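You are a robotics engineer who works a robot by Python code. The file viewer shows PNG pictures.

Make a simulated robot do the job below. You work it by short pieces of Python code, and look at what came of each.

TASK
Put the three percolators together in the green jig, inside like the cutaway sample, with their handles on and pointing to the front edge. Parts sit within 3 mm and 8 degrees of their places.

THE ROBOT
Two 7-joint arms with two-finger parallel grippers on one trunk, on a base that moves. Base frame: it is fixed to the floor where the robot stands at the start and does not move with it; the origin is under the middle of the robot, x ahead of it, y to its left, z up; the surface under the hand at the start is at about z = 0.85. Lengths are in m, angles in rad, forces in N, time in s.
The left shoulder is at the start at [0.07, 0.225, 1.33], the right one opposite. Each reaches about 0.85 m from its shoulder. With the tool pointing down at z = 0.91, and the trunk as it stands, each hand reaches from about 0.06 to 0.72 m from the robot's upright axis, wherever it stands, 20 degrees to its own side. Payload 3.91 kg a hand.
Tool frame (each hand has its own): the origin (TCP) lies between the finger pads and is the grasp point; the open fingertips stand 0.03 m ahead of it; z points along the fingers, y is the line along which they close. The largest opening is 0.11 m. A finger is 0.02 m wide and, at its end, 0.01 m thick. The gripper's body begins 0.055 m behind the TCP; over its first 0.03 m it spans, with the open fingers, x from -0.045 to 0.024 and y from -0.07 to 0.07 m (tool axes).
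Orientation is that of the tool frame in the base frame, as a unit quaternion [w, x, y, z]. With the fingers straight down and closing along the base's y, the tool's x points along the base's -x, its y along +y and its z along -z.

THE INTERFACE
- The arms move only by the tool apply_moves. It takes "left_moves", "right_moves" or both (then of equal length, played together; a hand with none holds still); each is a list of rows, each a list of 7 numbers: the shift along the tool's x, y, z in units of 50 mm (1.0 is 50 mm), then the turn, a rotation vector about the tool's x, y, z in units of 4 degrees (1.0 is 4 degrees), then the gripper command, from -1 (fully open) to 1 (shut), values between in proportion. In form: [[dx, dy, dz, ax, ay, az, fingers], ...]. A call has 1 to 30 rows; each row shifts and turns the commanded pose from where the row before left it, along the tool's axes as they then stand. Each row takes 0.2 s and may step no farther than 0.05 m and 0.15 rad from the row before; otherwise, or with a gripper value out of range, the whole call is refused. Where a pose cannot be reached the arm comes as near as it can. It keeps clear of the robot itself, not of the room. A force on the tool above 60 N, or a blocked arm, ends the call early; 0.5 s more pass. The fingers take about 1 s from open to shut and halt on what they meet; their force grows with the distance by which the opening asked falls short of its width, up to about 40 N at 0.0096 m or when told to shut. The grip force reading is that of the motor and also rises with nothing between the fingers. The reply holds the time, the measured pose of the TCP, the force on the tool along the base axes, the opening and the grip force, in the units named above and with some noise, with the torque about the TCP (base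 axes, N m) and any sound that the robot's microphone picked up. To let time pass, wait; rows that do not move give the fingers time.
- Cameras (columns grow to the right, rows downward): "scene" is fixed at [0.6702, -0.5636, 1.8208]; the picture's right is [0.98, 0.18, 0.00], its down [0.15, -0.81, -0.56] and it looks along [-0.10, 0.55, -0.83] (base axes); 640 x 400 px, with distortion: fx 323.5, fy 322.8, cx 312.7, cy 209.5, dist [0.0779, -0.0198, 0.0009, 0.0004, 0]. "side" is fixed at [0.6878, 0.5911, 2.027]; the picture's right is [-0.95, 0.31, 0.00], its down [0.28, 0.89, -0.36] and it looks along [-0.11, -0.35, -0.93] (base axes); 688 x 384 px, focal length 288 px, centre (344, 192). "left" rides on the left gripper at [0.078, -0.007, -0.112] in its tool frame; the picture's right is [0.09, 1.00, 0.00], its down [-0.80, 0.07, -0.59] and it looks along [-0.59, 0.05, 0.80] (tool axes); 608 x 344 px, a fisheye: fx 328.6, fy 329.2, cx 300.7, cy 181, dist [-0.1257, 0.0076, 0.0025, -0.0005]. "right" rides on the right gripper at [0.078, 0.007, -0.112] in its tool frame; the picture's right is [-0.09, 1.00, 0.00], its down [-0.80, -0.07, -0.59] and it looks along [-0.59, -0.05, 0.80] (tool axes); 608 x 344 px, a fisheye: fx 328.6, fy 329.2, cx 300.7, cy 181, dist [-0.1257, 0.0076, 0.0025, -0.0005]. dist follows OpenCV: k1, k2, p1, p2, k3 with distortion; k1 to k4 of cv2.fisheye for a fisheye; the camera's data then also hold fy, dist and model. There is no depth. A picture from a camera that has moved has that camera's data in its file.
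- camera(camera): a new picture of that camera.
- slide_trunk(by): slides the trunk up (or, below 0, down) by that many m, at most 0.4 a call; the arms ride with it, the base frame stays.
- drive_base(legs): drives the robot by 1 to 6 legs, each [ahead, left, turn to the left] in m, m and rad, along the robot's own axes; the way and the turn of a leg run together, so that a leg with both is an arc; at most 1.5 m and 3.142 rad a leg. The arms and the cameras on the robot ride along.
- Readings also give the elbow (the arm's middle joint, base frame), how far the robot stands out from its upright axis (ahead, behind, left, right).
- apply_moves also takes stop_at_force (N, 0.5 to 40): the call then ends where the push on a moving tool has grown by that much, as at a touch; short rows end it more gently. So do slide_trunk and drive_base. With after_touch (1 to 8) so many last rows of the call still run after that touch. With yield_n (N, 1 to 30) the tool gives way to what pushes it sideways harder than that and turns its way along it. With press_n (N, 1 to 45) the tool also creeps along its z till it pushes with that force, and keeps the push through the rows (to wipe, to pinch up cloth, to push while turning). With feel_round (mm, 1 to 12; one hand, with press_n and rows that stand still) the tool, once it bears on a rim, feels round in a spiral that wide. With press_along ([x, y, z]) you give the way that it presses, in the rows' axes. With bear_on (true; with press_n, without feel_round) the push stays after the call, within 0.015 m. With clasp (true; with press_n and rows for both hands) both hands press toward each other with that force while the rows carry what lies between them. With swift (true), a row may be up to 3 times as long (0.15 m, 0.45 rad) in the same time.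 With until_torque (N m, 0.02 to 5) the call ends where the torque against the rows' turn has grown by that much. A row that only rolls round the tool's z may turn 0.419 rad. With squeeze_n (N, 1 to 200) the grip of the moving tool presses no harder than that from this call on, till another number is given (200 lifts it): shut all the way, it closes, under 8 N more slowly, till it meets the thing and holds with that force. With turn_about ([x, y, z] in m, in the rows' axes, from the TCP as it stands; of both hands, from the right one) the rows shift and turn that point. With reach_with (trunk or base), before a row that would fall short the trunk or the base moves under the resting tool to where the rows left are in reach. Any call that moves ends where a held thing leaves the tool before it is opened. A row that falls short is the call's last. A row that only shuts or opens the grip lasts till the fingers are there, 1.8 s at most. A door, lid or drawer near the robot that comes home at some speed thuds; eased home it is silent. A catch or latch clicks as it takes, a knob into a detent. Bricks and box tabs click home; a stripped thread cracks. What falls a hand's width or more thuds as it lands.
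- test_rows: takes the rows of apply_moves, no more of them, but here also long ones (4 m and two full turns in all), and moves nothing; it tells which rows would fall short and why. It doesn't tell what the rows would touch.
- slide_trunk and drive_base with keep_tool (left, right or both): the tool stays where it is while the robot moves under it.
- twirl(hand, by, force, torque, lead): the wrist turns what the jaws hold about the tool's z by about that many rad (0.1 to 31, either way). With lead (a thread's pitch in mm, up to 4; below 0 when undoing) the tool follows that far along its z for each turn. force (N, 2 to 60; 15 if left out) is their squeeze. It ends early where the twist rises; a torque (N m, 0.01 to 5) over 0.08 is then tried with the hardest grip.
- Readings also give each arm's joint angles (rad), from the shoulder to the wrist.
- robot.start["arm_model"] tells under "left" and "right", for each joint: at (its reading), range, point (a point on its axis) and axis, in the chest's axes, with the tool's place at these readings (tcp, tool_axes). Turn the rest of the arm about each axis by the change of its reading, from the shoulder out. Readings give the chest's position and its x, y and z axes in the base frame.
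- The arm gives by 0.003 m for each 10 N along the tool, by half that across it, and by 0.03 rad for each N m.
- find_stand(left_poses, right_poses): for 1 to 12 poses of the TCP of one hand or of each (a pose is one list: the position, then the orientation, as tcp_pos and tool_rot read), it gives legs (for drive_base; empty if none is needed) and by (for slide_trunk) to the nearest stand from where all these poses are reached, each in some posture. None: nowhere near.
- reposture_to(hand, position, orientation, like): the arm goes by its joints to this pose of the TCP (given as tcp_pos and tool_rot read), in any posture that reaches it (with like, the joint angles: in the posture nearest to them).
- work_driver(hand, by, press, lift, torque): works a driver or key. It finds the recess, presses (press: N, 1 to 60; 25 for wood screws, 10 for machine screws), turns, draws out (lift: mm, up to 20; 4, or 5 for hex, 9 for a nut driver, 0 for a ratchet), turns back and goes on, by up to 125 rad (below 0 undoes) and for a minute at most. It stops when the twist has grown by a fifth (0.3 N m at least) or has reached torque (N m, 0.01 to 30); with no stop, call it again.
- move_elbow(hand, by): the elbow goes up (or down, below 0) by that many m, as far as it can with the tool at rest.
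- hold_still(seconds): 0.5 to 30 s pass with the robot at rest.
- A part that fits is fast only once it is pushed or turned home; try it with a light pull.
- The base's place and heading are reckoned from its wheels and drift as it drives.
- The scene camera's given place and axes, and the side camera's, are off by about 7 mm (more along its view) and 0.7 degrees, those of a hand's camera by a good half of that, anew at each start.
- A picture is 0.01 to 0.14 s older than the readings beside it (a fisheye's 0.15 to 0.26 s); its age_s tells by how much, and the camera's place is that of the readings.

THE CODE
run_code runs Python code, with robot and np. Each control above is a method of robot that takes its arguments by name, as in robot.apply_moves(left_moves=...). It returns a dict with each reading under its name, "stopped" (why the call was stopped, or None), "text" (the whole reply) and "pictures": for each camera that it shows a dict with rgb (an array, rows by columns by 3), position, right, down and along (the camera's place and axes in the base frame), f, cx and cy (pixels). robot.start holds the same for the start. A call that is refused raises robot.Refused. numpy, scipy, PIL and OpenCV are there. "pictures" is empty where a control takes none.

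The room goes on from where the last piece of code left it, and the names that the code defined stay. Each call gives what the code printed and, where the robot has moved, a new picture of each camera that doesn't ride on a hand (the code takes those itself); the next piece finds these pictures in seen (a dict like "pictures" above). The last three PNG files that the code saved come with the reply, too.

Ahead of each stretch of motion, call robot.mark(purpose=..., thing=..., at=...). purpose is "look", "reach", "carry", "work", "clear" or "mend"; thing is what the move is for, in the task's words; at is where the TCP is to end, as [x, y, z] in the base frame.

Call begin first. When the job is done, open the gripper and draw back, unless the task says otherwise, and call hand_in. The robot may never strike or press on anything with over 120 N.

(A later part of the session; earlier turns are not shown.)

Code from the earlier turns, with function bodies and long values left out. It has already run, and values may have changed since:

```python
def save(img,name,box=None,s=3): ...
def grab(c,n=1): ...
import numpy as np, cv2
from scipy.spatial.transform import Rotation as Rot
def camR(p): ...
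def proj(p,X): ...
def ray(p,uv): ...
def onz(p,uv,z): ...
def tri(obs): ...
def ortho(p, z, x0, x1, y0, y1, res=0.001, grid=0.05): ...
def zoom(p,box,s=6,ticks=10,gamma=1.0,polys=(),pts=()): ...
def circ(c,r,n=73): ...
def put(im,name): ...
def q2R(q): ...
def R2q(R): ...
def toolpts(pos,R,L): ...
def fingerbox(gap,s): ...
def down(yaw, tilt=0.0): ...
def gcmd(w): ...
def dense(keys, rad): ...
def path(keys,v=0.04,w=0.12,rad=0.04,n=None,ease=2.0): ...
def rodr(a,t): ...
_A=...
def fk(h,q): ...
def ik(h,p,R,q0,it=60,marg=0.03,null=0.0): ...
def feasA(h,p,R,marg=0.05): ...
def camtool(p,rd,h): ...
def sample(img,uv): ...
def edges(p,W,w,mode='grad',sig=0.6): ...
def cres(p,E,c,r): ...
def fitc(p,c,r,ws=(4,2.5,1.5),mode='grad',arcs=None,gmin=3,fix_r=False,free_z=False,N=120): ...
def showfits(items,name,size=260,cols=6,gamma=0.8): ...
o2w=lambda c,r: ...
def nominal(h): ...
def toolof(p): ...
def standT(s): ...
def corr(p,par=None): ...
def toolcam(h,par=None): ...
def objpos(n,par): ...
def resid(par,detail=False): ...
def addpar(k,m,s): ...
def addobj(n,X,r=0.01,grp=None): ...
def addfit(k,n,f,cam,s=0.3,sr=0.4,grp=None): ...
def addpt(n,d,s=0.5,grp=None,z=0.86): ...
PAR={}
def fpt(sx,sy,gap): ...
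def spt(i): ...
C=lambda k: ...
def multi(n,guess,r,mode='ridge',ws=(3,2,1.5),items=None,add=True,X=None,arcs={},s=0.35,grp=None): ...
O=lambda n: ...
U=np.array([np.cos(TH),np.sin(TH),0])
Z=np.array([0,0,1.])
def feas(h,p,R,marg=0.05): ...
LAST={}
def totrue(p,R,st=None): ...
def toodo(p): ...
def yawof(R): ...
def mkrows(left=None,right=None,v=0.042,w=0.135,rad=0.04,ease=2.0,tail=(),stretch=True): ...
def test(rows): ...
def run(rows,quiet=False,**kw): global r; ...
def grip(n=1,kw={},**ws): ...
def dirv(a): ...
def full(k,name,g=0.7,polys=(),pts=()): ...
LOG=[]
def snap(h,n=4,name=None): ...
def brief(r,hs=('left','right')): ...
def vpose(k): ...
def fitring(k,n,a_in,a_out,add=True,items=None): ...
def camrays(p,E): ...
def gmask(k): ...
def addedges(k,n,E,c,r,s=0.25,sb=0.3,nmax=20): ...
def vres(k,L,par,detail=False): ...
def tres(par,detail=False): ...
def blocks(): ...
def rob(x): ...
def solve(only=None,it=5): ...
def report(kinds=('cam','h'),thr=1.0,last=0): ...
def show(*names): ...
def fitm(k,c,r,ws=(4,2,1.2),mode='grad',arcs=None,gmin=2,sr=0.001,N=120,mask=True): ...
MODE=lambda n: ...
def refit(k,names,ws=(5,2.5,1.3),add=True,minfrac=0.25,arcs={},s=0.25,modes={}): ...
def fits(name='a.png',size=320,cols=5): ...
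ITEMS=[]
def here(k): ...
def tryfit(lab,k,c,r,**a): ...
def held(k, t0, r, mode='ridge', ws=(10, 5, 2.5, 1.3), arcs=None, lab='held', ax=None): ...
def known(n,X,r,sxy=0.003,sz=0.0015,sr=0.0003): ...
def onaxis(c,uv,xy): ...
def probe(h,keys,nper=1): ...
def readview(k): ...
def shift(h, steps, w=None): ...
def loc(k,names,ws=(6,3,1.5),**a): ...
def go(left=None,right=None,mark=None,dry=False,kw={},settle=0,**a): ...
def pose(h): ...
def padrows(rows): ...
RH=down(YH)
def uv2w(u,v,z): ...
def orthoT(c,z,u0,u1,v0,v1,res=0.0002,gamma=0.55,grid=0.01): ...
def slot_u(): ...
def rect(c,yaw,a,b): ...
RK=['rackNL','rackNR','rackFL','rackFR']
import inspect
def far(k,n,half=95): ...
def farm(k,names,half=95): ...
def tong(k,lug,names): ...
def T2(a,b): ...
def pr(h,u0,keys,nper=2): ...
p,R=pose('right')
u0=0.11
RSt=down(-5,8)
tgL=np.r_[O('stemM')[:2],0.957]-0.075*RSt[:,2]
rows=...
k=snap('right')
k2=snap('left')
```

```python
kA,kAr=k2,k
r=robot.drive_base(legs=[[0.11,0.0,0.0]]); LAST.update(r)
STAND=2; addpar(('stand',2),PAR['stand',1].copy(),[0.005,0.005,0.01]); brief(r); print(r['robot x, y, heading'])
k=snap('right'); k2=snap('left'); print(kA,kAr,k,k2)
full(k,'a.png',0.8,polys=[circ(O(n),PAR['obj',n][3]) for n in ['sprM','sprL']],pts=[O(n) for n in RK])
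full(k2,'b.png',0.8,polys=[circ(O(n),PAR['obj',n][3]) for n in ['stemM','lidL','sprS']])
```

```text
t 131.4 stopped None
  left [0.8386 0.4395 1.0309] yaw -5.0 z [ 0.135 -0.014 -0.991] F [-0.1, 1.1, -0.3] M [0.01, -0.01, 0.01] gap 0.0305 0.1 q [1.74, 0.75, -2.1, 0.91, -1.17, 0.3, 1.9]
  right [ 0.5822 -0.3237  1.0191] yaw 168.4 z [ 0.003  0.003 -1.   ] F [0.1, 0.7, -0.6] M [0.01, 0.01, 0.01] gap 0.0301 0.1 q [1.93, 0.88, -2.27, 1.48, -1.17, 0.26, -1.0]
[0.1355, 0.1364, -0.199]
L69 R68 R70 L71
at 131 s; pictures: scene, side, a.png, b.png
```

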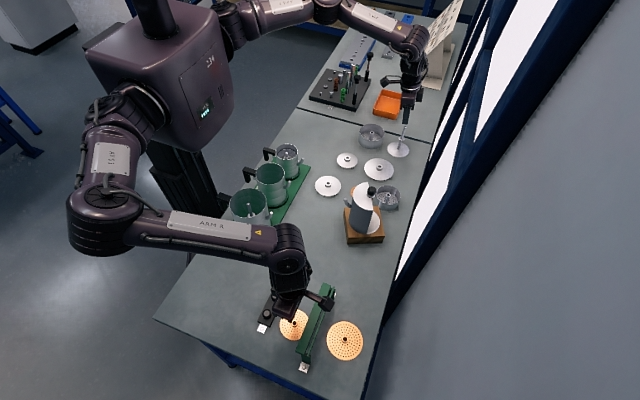

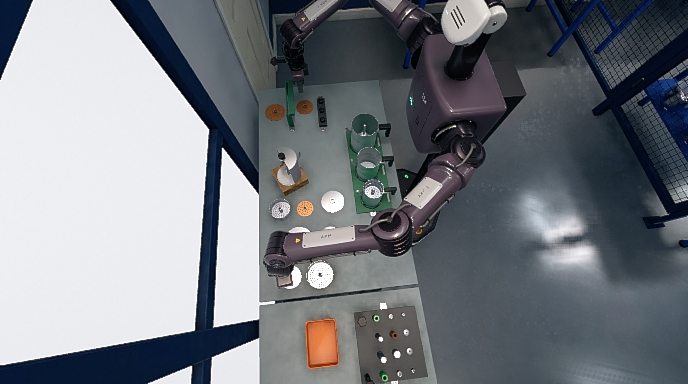

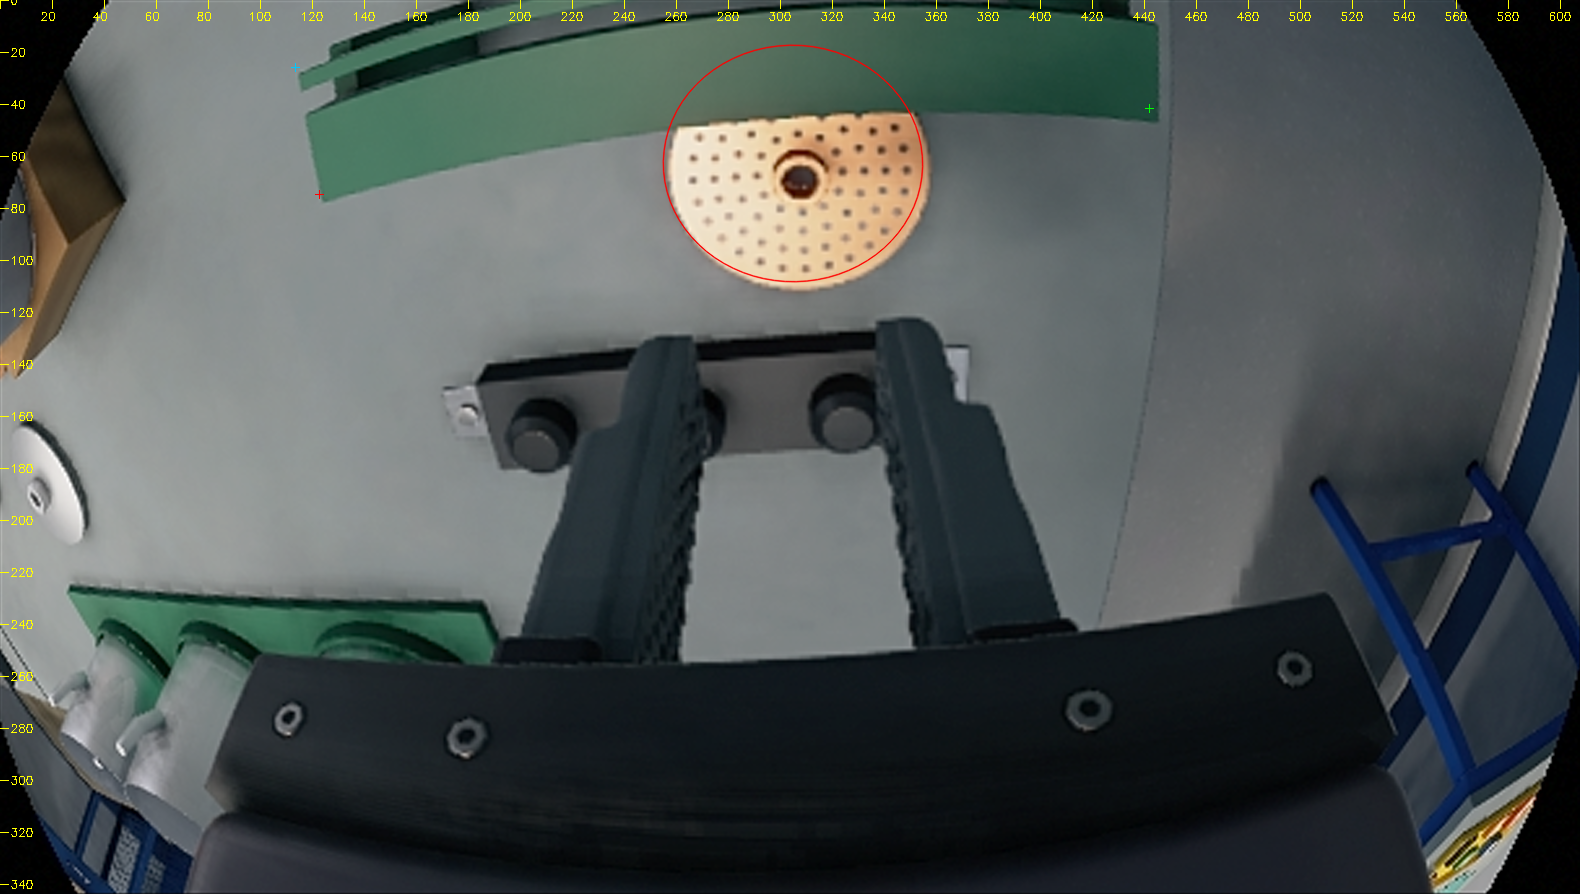

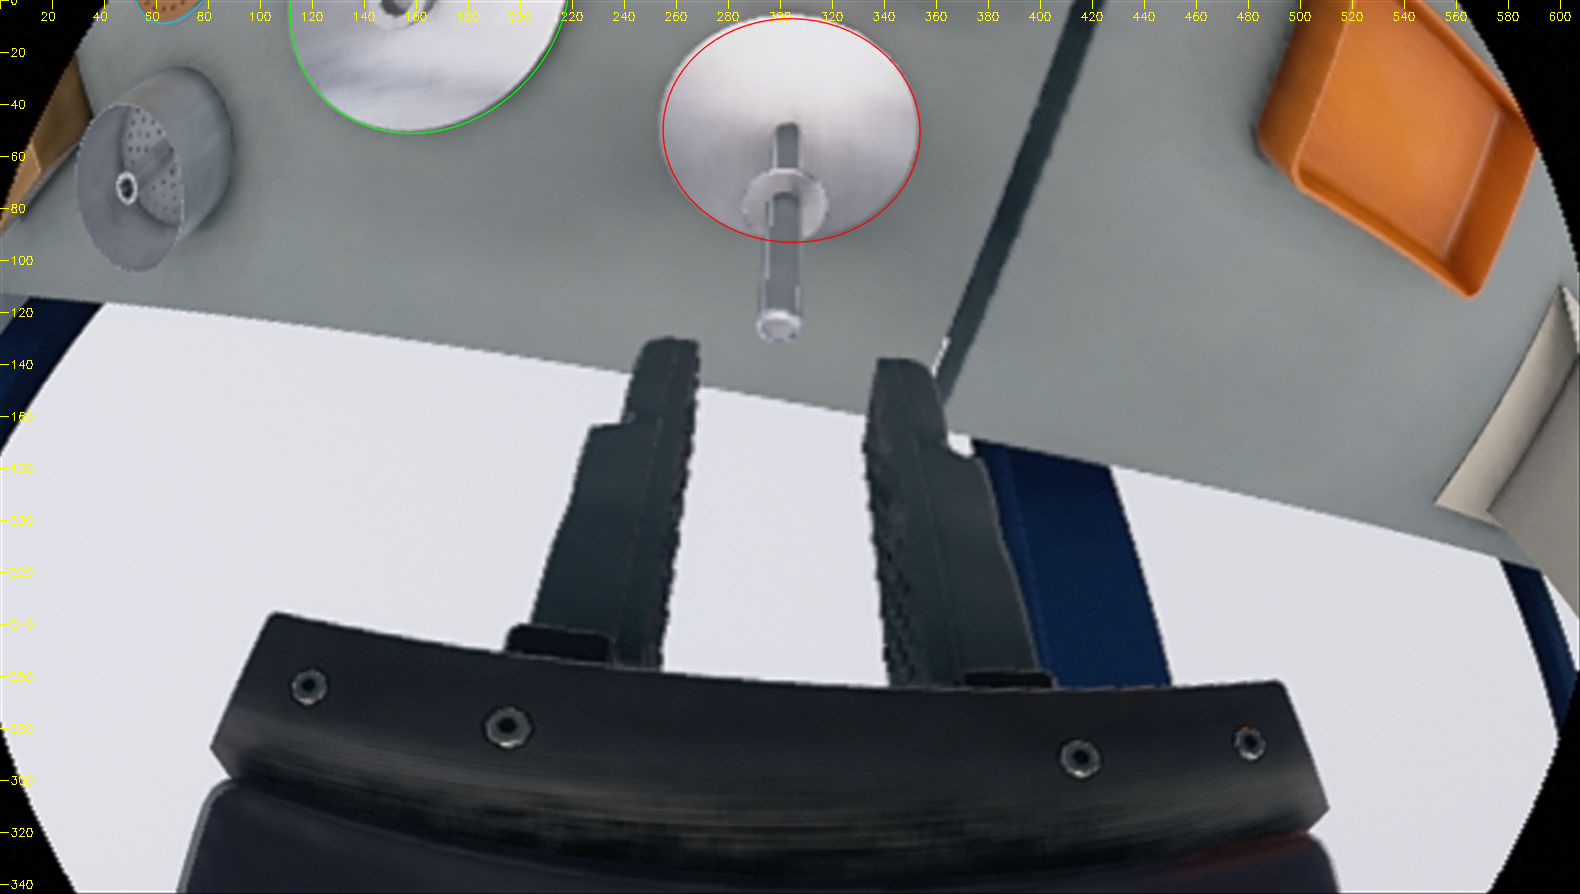

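```python
s=open('lib5.py').read()+open('lib6.py').read()+open('lib7.py').read()
for name in ['def addobj','def addpt','def known','def tryfit','def onaxis','def objpos']:
    i=s.find(name)
    if i>=0:
        j=s.find('\ndef ',i+5); print(s[i:j if j>0 else None][:900])
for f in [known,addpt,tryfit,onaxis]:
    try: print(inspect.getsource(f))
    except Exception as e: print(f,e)
def tile(items,name,size=300,cols=5,gamma=0.8,ticks=5):
    ims=[]
    for kk,c,h,*rest in items:
        im=zoom(C(kk),(c[0]-h,c[1]-h,c[0]+h+0.5,c[1]+h+0.5),size/(2*h),ticks if h<=16 else 10,gamma,**(rest[0] if rest else {}))[:size,:size].copy(); cv2.putText(im,kk,(size-40,size-6),0,0.45,(255,255,0),1); ims.append(im)
    while len(ims)%cols: ims.append(np.zeros_like(ims[0]))
    put(np.vstack([np.hstack(ims[i:i+cols]) for i in range(0,len(ims),cols)]),name)
tile([('L63',(395,20),14),('L69',(315,60),14),('L63',(405,245),14),('L69',(65,147),14),('L71',(49,72),14),
      ('L63',(521,100),14),('L69',(271,235),14),('L71',(299,125),14),('R70',(124,77),14),('R70',(445,47),14),
      ('R70',(115,28),14),('R70',(308,68),14),('L69',(63,66),14),('L69',(151,101),14),('L63',(404,150),14)],'a.png')
```

```text
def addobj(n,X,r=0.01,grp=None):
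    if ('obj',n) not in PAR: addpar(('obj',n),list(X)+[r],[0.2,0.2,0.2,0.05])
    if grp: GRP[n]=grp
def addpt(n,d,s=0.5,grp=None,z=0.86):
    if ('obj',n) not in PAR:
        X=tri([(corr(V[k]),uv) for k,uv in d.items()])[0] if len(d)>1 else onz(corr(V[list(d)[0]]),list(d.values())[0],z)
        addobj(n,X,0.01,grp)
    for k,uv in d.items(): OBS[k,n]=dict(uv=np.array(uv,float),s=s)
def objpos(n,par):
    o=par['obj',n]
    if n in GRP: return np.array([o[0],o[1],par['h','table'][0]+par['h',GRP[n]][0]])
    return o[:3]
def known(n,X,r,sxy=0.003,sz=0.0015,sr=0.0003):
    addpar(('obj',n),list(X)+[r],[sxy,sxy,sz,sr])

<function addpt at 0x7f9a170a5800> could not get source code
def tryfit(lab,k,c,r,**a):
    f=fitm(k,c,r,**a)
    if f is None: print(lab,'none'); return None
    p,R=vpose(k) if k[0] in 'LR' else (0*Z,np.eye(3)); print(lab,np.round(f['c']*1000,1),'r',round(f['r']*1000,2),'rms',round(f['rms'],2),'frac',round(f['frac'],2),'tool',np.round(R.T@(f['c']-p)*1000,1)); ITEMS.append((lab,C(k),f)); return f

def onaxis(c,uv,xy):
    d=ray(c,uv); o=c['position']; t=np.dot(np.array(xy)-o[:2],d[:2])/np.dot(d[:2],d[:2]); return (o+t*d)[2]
at 131 s; pictures: a.png
```

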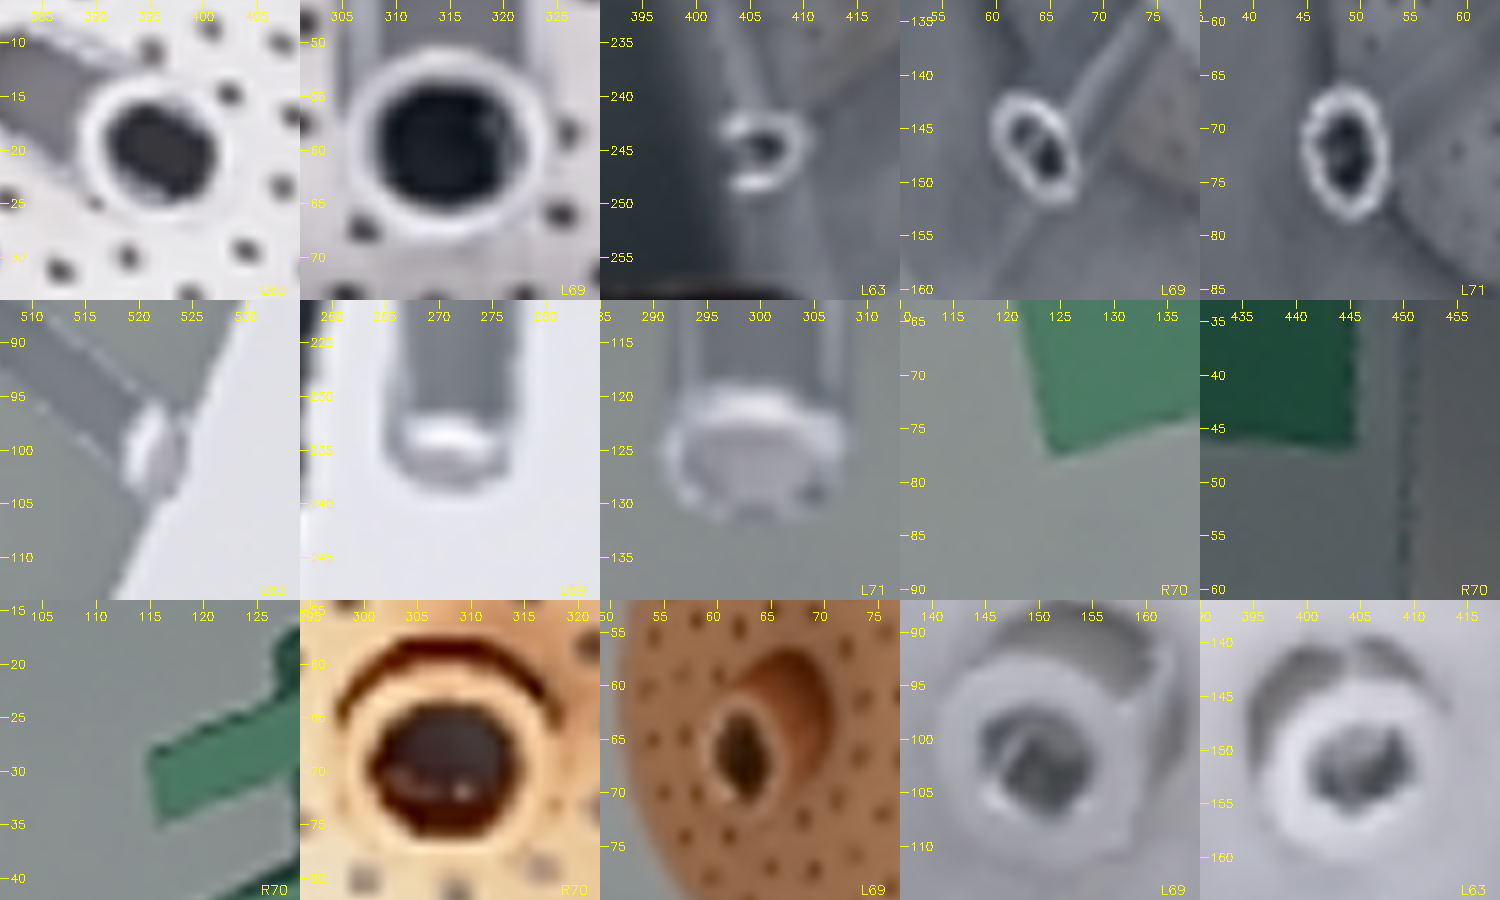

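```python
N=['lidL','sprS','stemM']
for kk in ['L69','L71']:
    a=farm(kk,N); refit(kk,N if kk=='L69' else ['lidL','stemM'],arcs=a,minfrac=0.15)
refit('R70',['sprM'],ws=(7,3,1.3))
addpt('rackNL',{'R70':(124.1,77.8)}); addpt('rackNR',{'R70':(445.7,47.2)}); addpt('rackFL',{'R70':(114.5,27.9)})
addpt('tubeL',{'L63':(395.8,20.4),'L69':(314.5,59.4)},0.4)
addpt('tubeM',{'L63':(405.8,244.8),'L69':(63.6,146.8),'L71':(48.6,72.2)},0.4)
addpt('topM',{'L63':(522.3,100.5),'L69':(271.0,236.3),'L71':(299.3,126.7)},0.6)
addpt('hubL',{'L63':(404.8,151.4),'L69':(149.8,102.0)},0.5)
ON=lambda *L:(lambda q:q in L)
act=ON(('stand',1),('stand',2),('view','L63'),('view','R62'),('view','L69'),('view','L71'),('view','R70'),('obj','tubeL'),('obj','tubeM'),('obj','topM'),('obj','hubL'),('obj','stemM'))
solve(only=act)
show('tubeL','tubeM','topM','stemM','hubL','lidL')
for q in [('stand',1),('stand',2),('view','L63'),('view','L69'),('view','L71'),('view','R70')]: print(q,np.round(PAR[q]*1000,1))
ITEMS.clear()
tryfit('basL69','L69',O('tubeL')+0.001*Z,0.050,mode='ridge',sr=0.003); tryfit('basL63','L63',O('tubeL')+0.001*Z,0.050,mode='ridge',sr=0.003)
tryfit('basM71','L71',O('tubeM')+0.001*Z,0.042,mode='grad',sr=0.003)
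tryfit('tubeL69','L69',O('tubeL'),0.0056,mode='dark',ws=(2,1),sr=0.003)
refit('L71',['stemM'],add=False)
fits()
```

```text
L69 lidL [0.779  0.3098 0.8612] d [-1.6 -1. ] r 0.0567 0.15 0.53
   L69 sprS [0.7174 0.1846 0.8546] d [-1.9  0. ] r 0.0345 0.15 1.0
   L69 stemM [0.8486 0.4369 0.8541] d [-1.4 -1.6] r 0.0439 0.2 0.52
   L71 lidL [0.7792 0.3096 0.8612] d [-1.3 -1.2] r 0.0569 0.11 0.34
   L71 stemM [0.8487 0.4374 0.8541] d [-1.3 -1.2] r 0.0441 0.17 0.93
   R70 sprM [ 0.579  -0.3262  0.8546] d [-2.9 -1. ] r 0.0431 0.19 0.66
chi2 168.1 n 824 par 56
tubeL [733.6 469.9 898.4  10. ] +- [ 1.3  0.3  3.4 50. ]
tubeM [818.7 164.3 891.5  10. ] +- [ 1.2  2.5  2.1 50. ]
topM [850.7 438.6 973.5  10. ] +- [ 1.2  0.4  1.3 50. ]
stemM [849.9 438.4 854.1  43.9] +- [  0.2   0.2 200.    0.2]
hubL [778.3 313.3 879.   10. ] +- [ 3.   3.6  5.9 50. ]
lidL [780.6 310.9 861.2  57. ] +- [  0.4   0.4 200.    0.3]
('stand', 1) [-0.8 -1.9 -3.3]
('stand', 2) [ 1.  -1.4 -1.9]
('view', 'L63') [0.3 0.1 1.3 0.5 1.2 0.1]
('view', 'L69') [ 1.   0.7  0.6  0.5  0.4 -2.1]
('view', 'L71') [ 0.1 -0.3 -0.2  0.1  0.1  0.3]
('view', 'R70') [-0.1  0.3 -1.5 -0.3 -0.4 -0.7]
basL69 [734.4 470.  899.4] r 50.34 rms 0.28 frac 0.85 tool [ 16.8   7.8 131.7]
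basL63 [734.3 469.9 899.4] r 50.11 rms 0.22 frac 0.62 tool [ 55.6  83.3 191. ]
basM71 [819.  161.9 892.5] r 42.06 rms 0.33 frac 0.77 tool [  16.  -279.1  138.1]
tubeL69 [733.7 470.1 898.4] r 5.3 rms 0.18 frac 1.0 tool [ 17.7   7.8 132.6]
   L71 stemM [0.85   0.4384 0.8541] d [ 0. -0.] r 0.044 0.17 0.93
at 131 s; pictures: a.png
```

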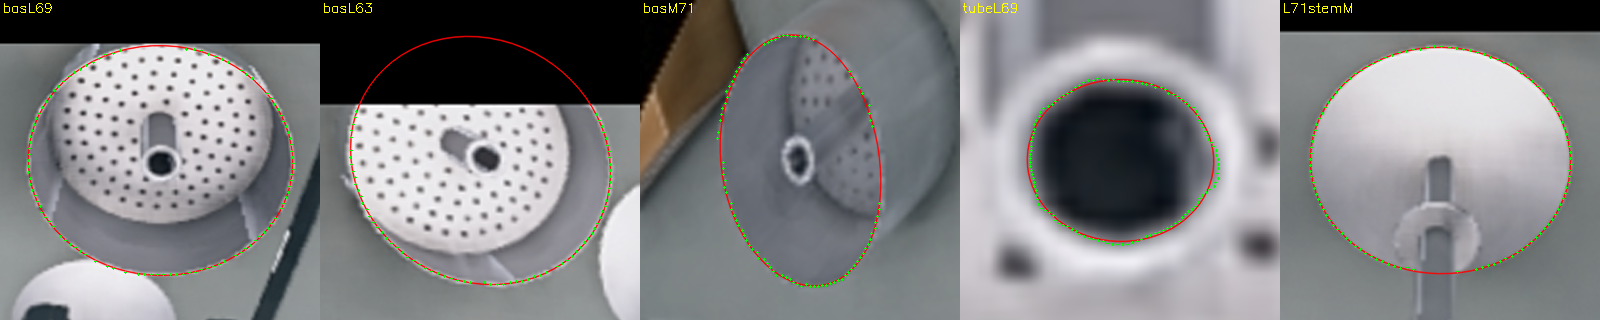

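```python
zc=onaxis(C('L71'),(302,78),O('stemM')[:2]); print('collar',zc)
known('basL',[0.7343,0.470,0.8994],0.0502); known('basM',[0.819,0.162,0.8930],0.0423)
tg=np.r_[O('stemM')[:2],max(0.957,zc+0.038)]+here('L71')
r=go(left=[(tg,RSt,0.028)],mark=('reach','medium stem'),v=0.025,settle=1)
k=snap('left'); p,R=loc(k,['stemM','basM'],minfrac=0.15)
print('axis in tool',R.T@(np.r_[O('stemM')[:2],p[2]]-p))
full(k,'a.png',0.8)
```

```text
collar 0.9122905684683351
rows 6 every row is in reach
t 133.8 stopped None
  left [0.8496 0.438  0.9589] yaw -4.9 z [ 0.138 -0.013 -0.99 ] F [0.8, -0.5, 0.2] M [-0.01, 0.02, -0.04] gap 0.0287 0.1 q [1.54, 0.65, -2.08, 0.72, -1.04, 0.34, 1.88]
   L72 stemM [0.8499 0.438  0.8541] d [-0.  -0.4] r 0.0441 0.15 0.88
   L72 basM [0.8183 0.1613 0.893 ] d [-0.7 -0.7] r 0.0438 0.32 0.47
chi2 12.3 n 40 par 6
  view L72 [-0.   0.4  0.2 -0.3 -0.1  0.1]
axis in tool [-0.00034913  0.00010494  0.0000489 ]
at 134 s; pictures: scene, side, a.png
```

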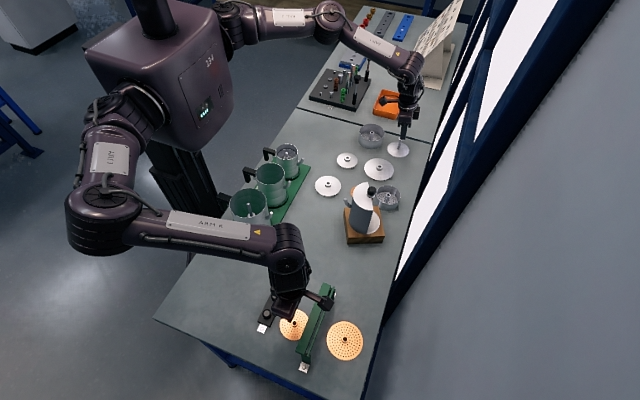

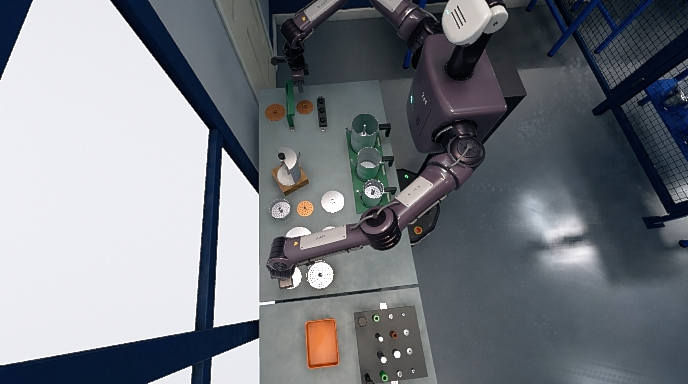

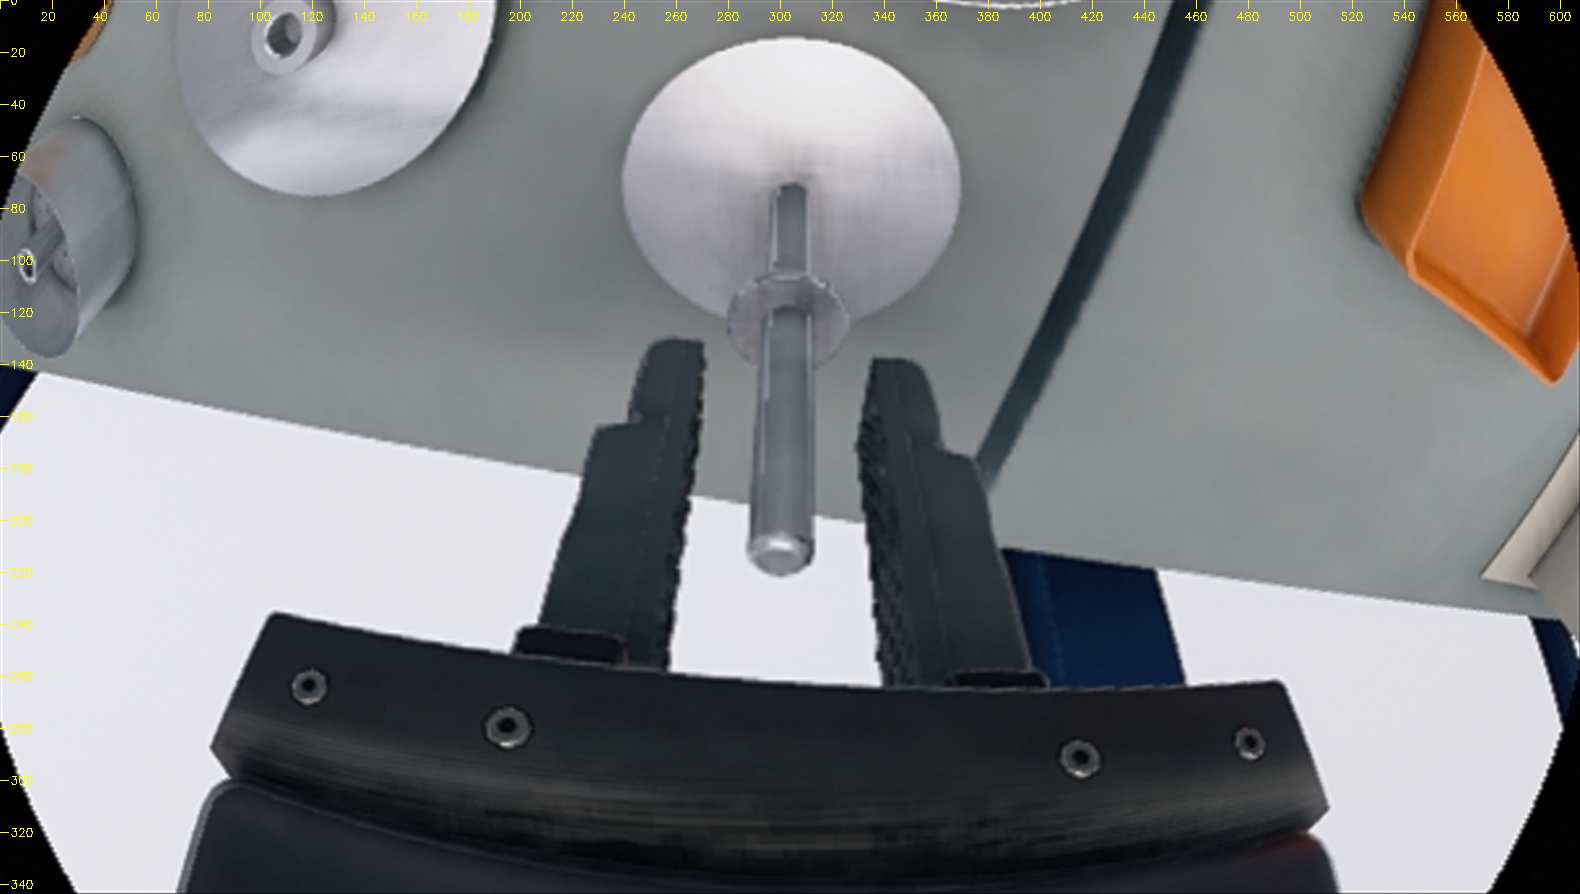

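```python
grip(left=0.0)
k=snap('left'); p,R=vpose(k)
f=held(k,R.T@(O('stemM')-p),0.044,mode='bright',ws=(5,2.5,1.3)); offS=R.T@(f['c']-p); axS=R.T@Z
def level(R,ax,yaw):
    # tool orientation at this yaw with the held part's axis upright
    R1=Rot.from_euler('z',yaw-yawof(R),degrees=True).as_matrix()@R; a=R1@ax
    return Rot.from_rotvec(np.cross(a,Z)).as_matrix()@R1
RP=level(R,axS,-70)
hov=O('potMj')+0.014*Z-RP@offS
p,R=pose('left')
if LAST['left_finger_gap']>0.007:
    r=go(left=[(p+0.075*Z,R,0.0),(np.array([0.58,0.23,1.135]),level(R,axS,-55)),(hov+0.018*Z,RP),(hov,RP)],mark=('carry','medium stem'),rad=[0.04,0.1,0.015],settle=1)
    k=snap('left'); full(k,'a.png',0.8,polys=[circ(O(n),PAR['obj',n][3]) for n in ['potSj','potMj','potLj']])
```

```text
t 134.8 stopped None
  left [0.8495 0.4382 0.9589] yaw -4.9 z [ 0.137 -0.013 -0.99 ] F [-0.1, -0.3, -1.0] M [0.0, 0.01, 0.01] gap 0.0089 39.5 q [1.54, 0.65, -2.08, 0.71, -1.04, 0.34, 1.88]
held L73 [850.5 438.1 854.9] tool [ 13.4   0.1 103.2] frac 0.88 rms 0.16
rows 19 every row is in reach
t 139.7 stopped None
  left [0.4083 0.106  1.1079] yaw -70.3 z [ 0.048 -0.126 -0.991] F [0.2, -0.5, -0.7] M [0.04, 0.01, 0.01] gap 0.0089 39.8 q [2.06, 0.39, -1.76, 2.46, -1.15, 0.17, 2.64]
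at 140 s; pictures: scene, side, a.png
```

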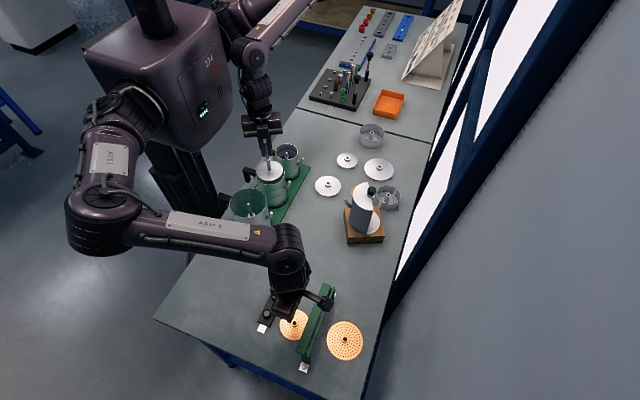

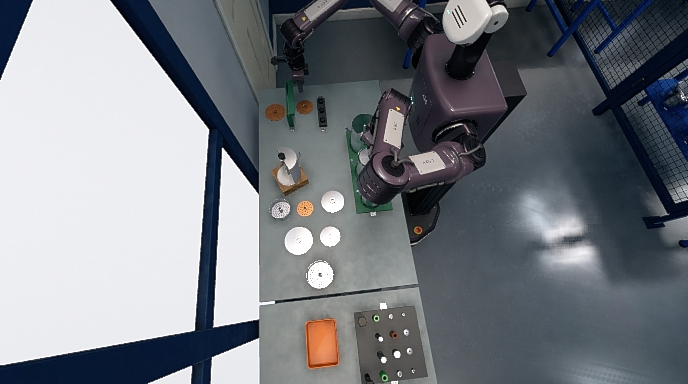

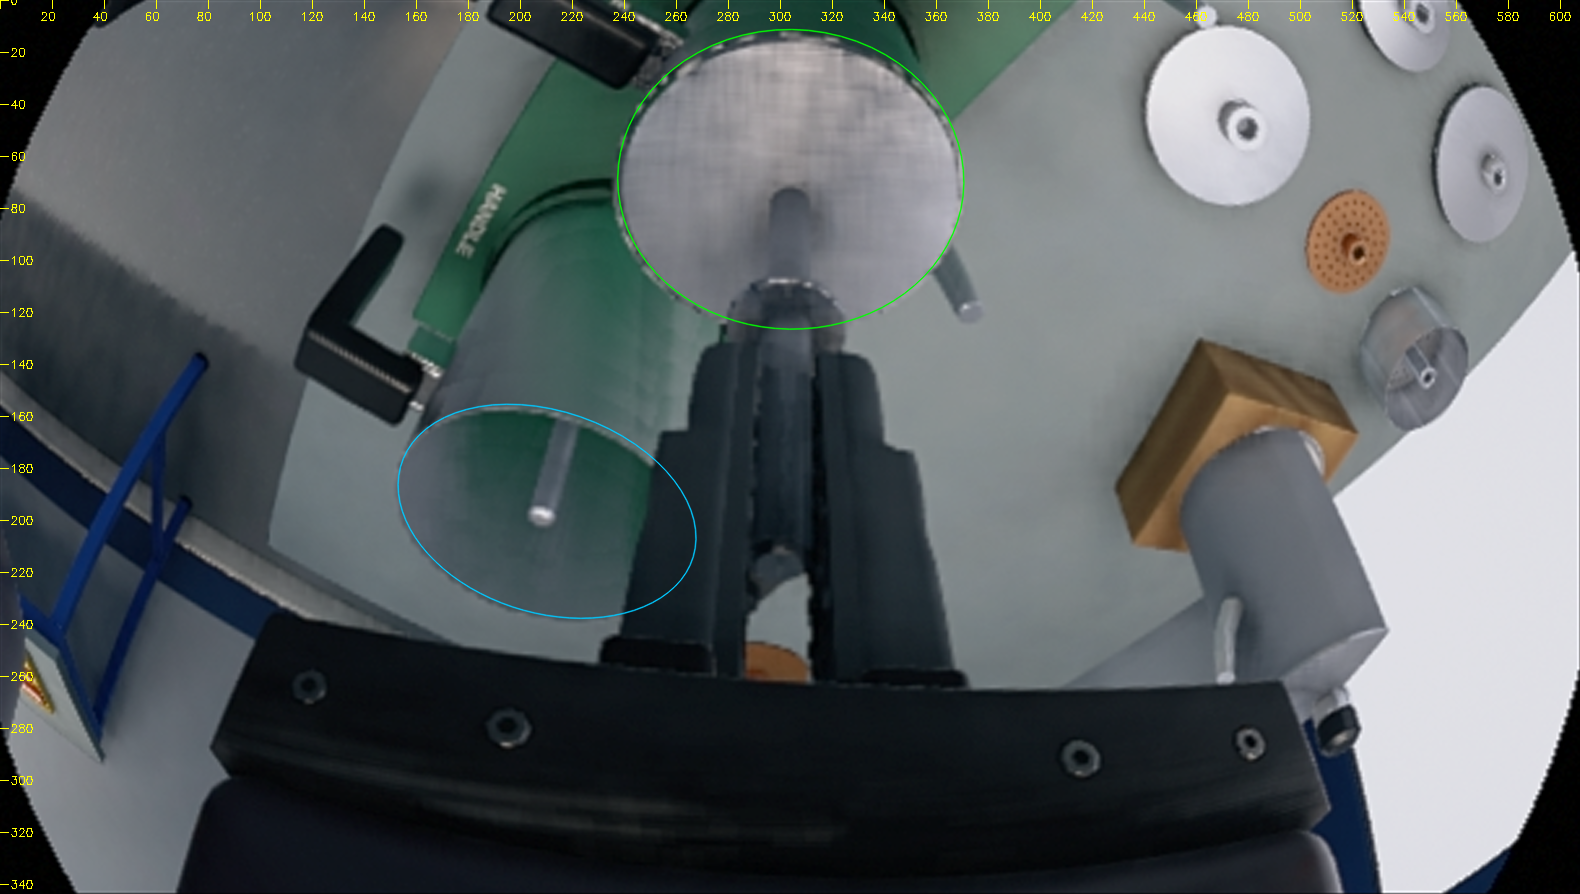

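```python
N=['potLj','lidM','sprS','lidL']
ITEMS.clear()
p,R=loc(k,N,arcs=farm(k,N),minfrac=0.15,ws=(4,2,1.3))
f=held(k,offS,0.044,mode='bright',ws=(2,1.3))
print('foot - pot',(f['c']-O('potMj'))*1000, 'by offS',(p+R@offS-O('potMj'))*1000,'axis',R@axS)
g=tryfit('rim',k,O('potMj'),0.0477,mode='ridge',ws=(2,1.2),arcs=[(20,200)],sr=0.0002)
put(zoom(C(k),(225,0,385,140),8,10,0.9,polys=[circ(O('potMj'),0.0477),circ(f['c'],0.044)]),'b.png'); fits()
```

```text
L74 potLj [ 0.3805 -0.0428  1.0122] d [-0.3 -3.7] r 0.0569 0.32 0.52
   L74 lidM [0.5984 0.1913 0.8612] d [ 0.5 -0.5] r 0.0492 0.09 0.52
   L74 sprS [0.7199 0.1844 0.8546] d [ 0.6 -0.1] r 0.0348 0.1 1.0
   L74 lidL [0.7817 0.3114 0.8612] d [1.1 0.5] r 0.057 0.09 0.27
chi2 18.1 n 80 par 6
  view L74 [ 0.9  0.2 -2.  -1.4  0.7  1. ]
held L74 [ 409.8  105.4 1000. ] tool [ 13.1  -0.1 105. ] frac 0.64 rms 0.24
foot - pot [-0.29583532  2.77122222  7.84355527] by offS [-0.31259854  3.31792711  9.60615414] axis [-0.00372059 -0.00568853  0.9999769 ]
rim [411.  102.1 992.2] r 47.68 rms 0.27 frac 0.27 tool [ 10.6  -0.1 113.2]
at 140 s; pictures: b.png, a.png
```

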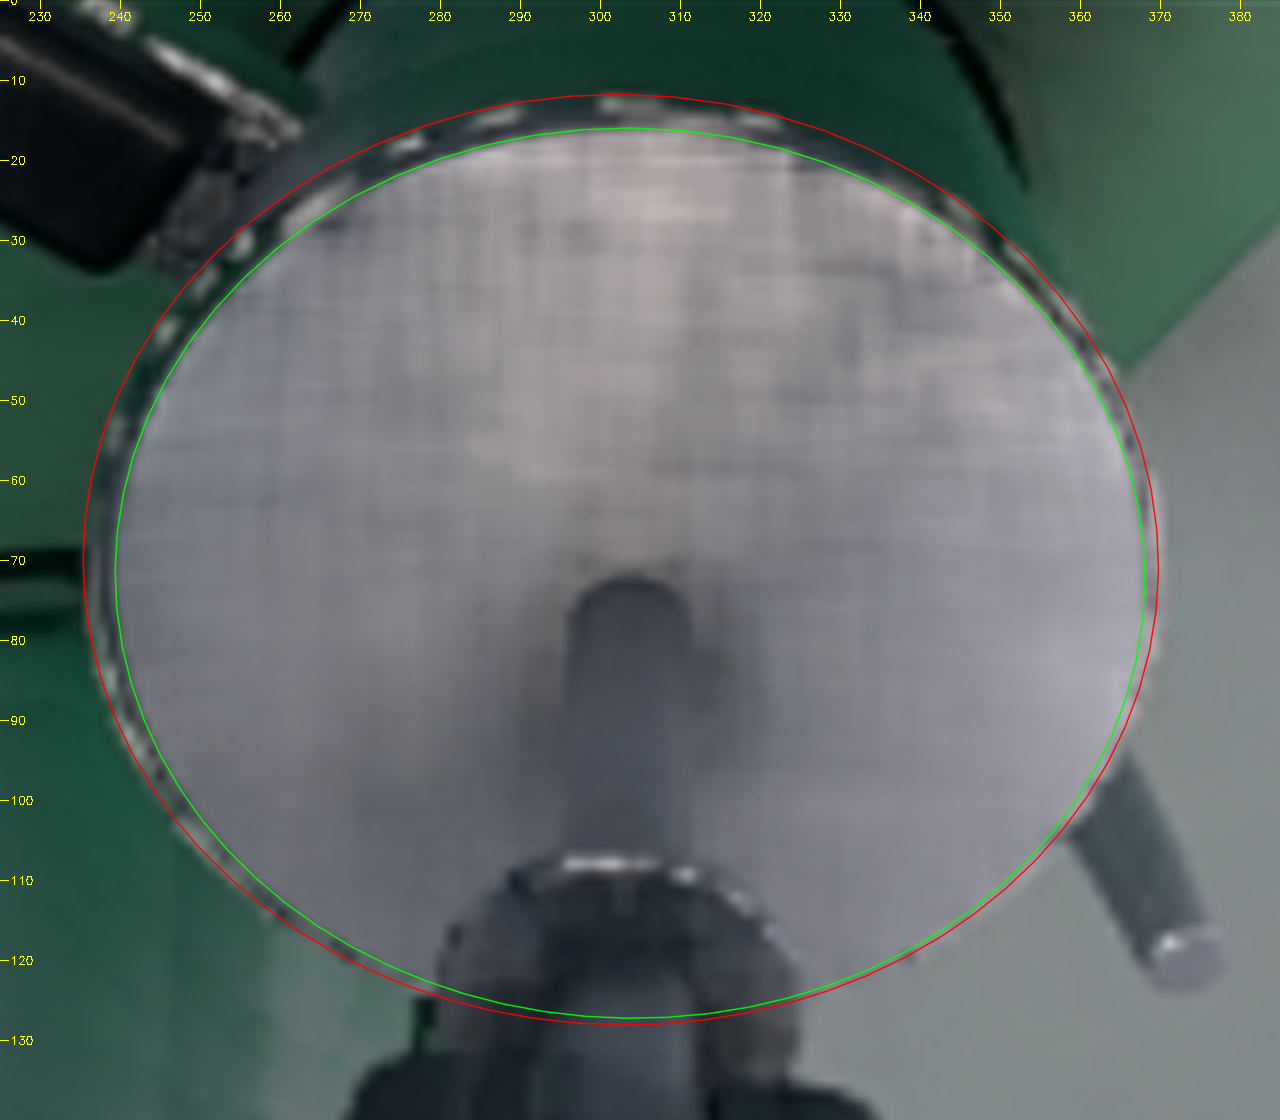

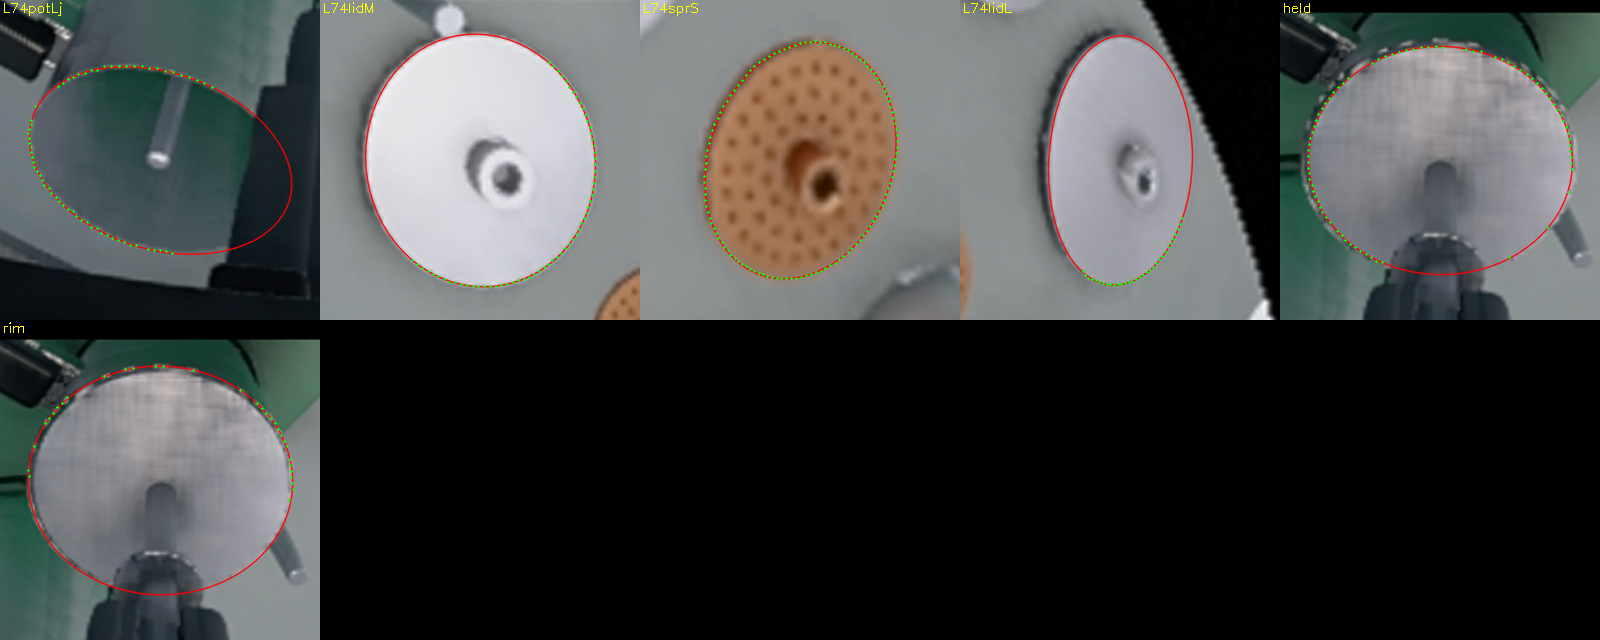

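```python
d=np.array([0.0008,-0.003,0])
p,R=pose('left'); fin=p+d-0.134*Z
rows={'left':shift('left',[d,-0.005*Z,-0.01*Z,-0.018*Z,-0.022*Z,-0.022*Z,-0.02*Z,-0.014*Z,-0.007*Z,0*Z])}
print(test(rows))
robot.mark(purpose='carry',thing='medium stem',at=[float(x) for x in toodo(fin)])
r=run(rows)
k=snap('left'); ITEMS.clear()
p,R=loc(k,['potMj','potLj','lidM','sprS'],arcs=farm(k,['lidM']),minfrac=0.15,ws=(6,3,1.3))
print('by offS',(p+R@offS-O('potMj'))*1000,'axis',R@axS, (p+R@offS))
full(k,'a.png',0.8,polys=[circ(O('potMj'),0.0477),circ(p+R@offS,0.044)])
```

```text
every row is in reach
t 141.7 stopped None
  left [0.4088 0.103  0.9902] yaw -70.3 z [ 0.049 -0.125 -0.991] F [-0.1, 0.0, -1.3] M [-0.01, 0.03, 0.03] gap 0.0089 40.2 q [1.79, 0.26, -2.05, 2.32, -1.04, -0.24, 2.51]
   L75 potMj [0.4089 0.1047 0.9922] d [-1.1  2.1] r 0.0461 0.28 0.44
   potLj none
   L75 lidM [0.5945 0.1919 0.8612] d [-3.3  0.1] r 0.0484 0.15 0.46
   L75 sprS [0.7142 0.1849 0.8546] d [-5.2  0.4] r 0.0343 0.19 1.0
chi2 28.9 n 60 par 6
  view L75 [0.  0.4 2.3 0.5 2.  1.3]
by offS [  -0.25689706    0.18603968 -103.55453882] axis [-0.00594234 -0.00462804  0.99997163] [0.40981619 0.10284821 0.88862156]
at 142 s; pictures: scene, side, a.png
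```

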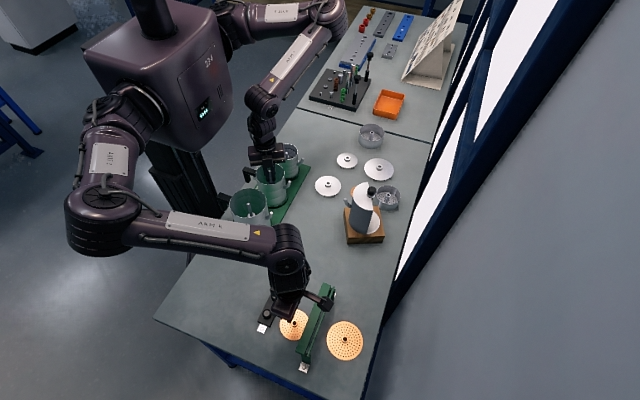

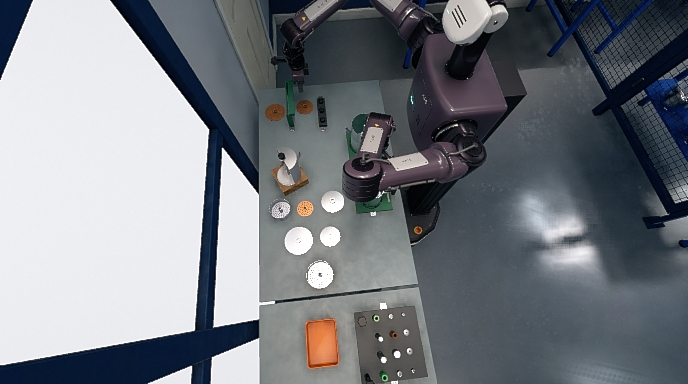

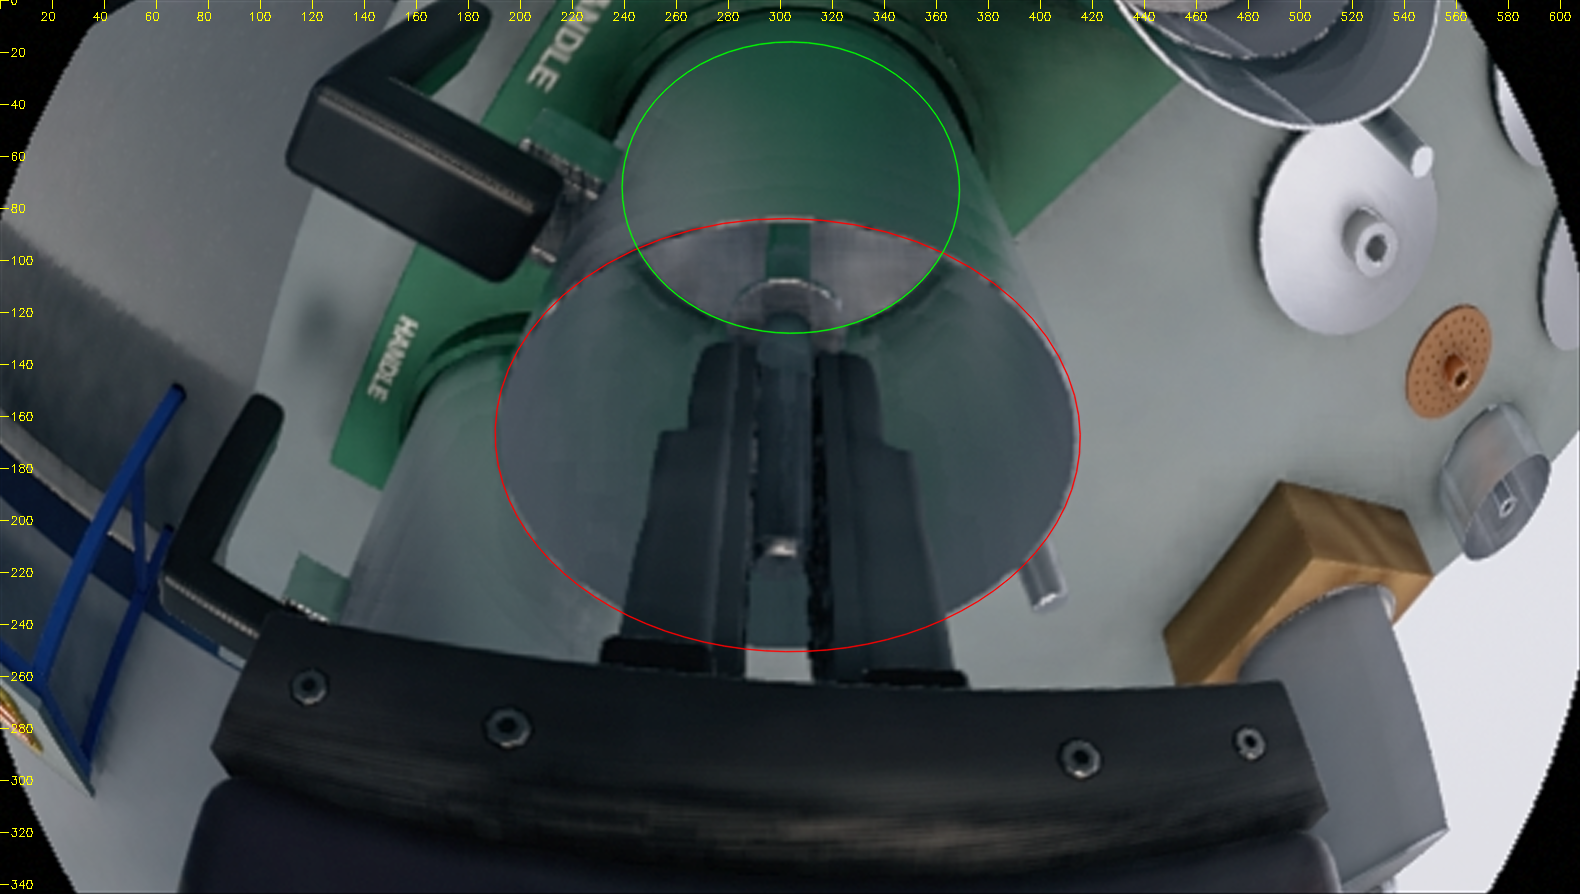

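```python
r=run({'left':shift('left',[-0.005*Z]*3+[-0.003*Z]*4)},stop_at_force=4)
k=snap('left'); ITEMS.clear()
p,R=loc(k,['potMj','potSj','lidM','sprS'],arcs=farm(k,['lidM']),minfrac=0.15,ws=(6,3,1.3))
print('by offS',(p+R@offS-O('potMj'))*1000,'axis',R@axS, (p+R@offS))
fits()
```

```text
t 143.4 stopped stopped in row 6 (left hand): the force on the tool changed by as much as was asked; the commanded pose now lies on the row's line, as far along as the tool got
  left [0.4096 0.1014 0.9722] yaw -70.3 z [ 0.049 -0.126 -0.991] F [-0.8, 0.7, -1.1] M [0.01, -0.01, -0.04] gap 0.0089 39.8 q [1.74, 0.25, -2.09, 2.28, -1.02, -0.28, 2.48]
  > stopped in row 6 (left hand): the force on the tool changed by as much as was asked; the commanded pose now lies on the row's line, as far along as the tool got
   L76 potMj [0.4105 0.0998 0.9922] d [ 0.4 -2.9] r 0.0485 0.35 0.29
   L76 potSj [0.437  0.2289 0.9721] d [ 0.9 -0.9] r 0.04 0.09 0.34
   L76 lidM [0.6003 0.1903 0.8612] d [ 2.4 -1.5] r 0.0484 0.19 0.44
   L76 sprS [0.7206 0.184  0.8546] d [ 1.3 -0.5] r 0.0349 0.2 1.0
chi2 30.1 n 80 par 6
  view L76 [ 0.2  1.4 -1.6 -0.1  1.3  1.5]
by offS [   0.53832651   -0.44040265 -125.57213869] axis [-0.00538907 -0.00436021  0.99997597] [0.41061142 0.10222177 0.86660396]
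at 143 s; pictures: scene, side, a.png
```

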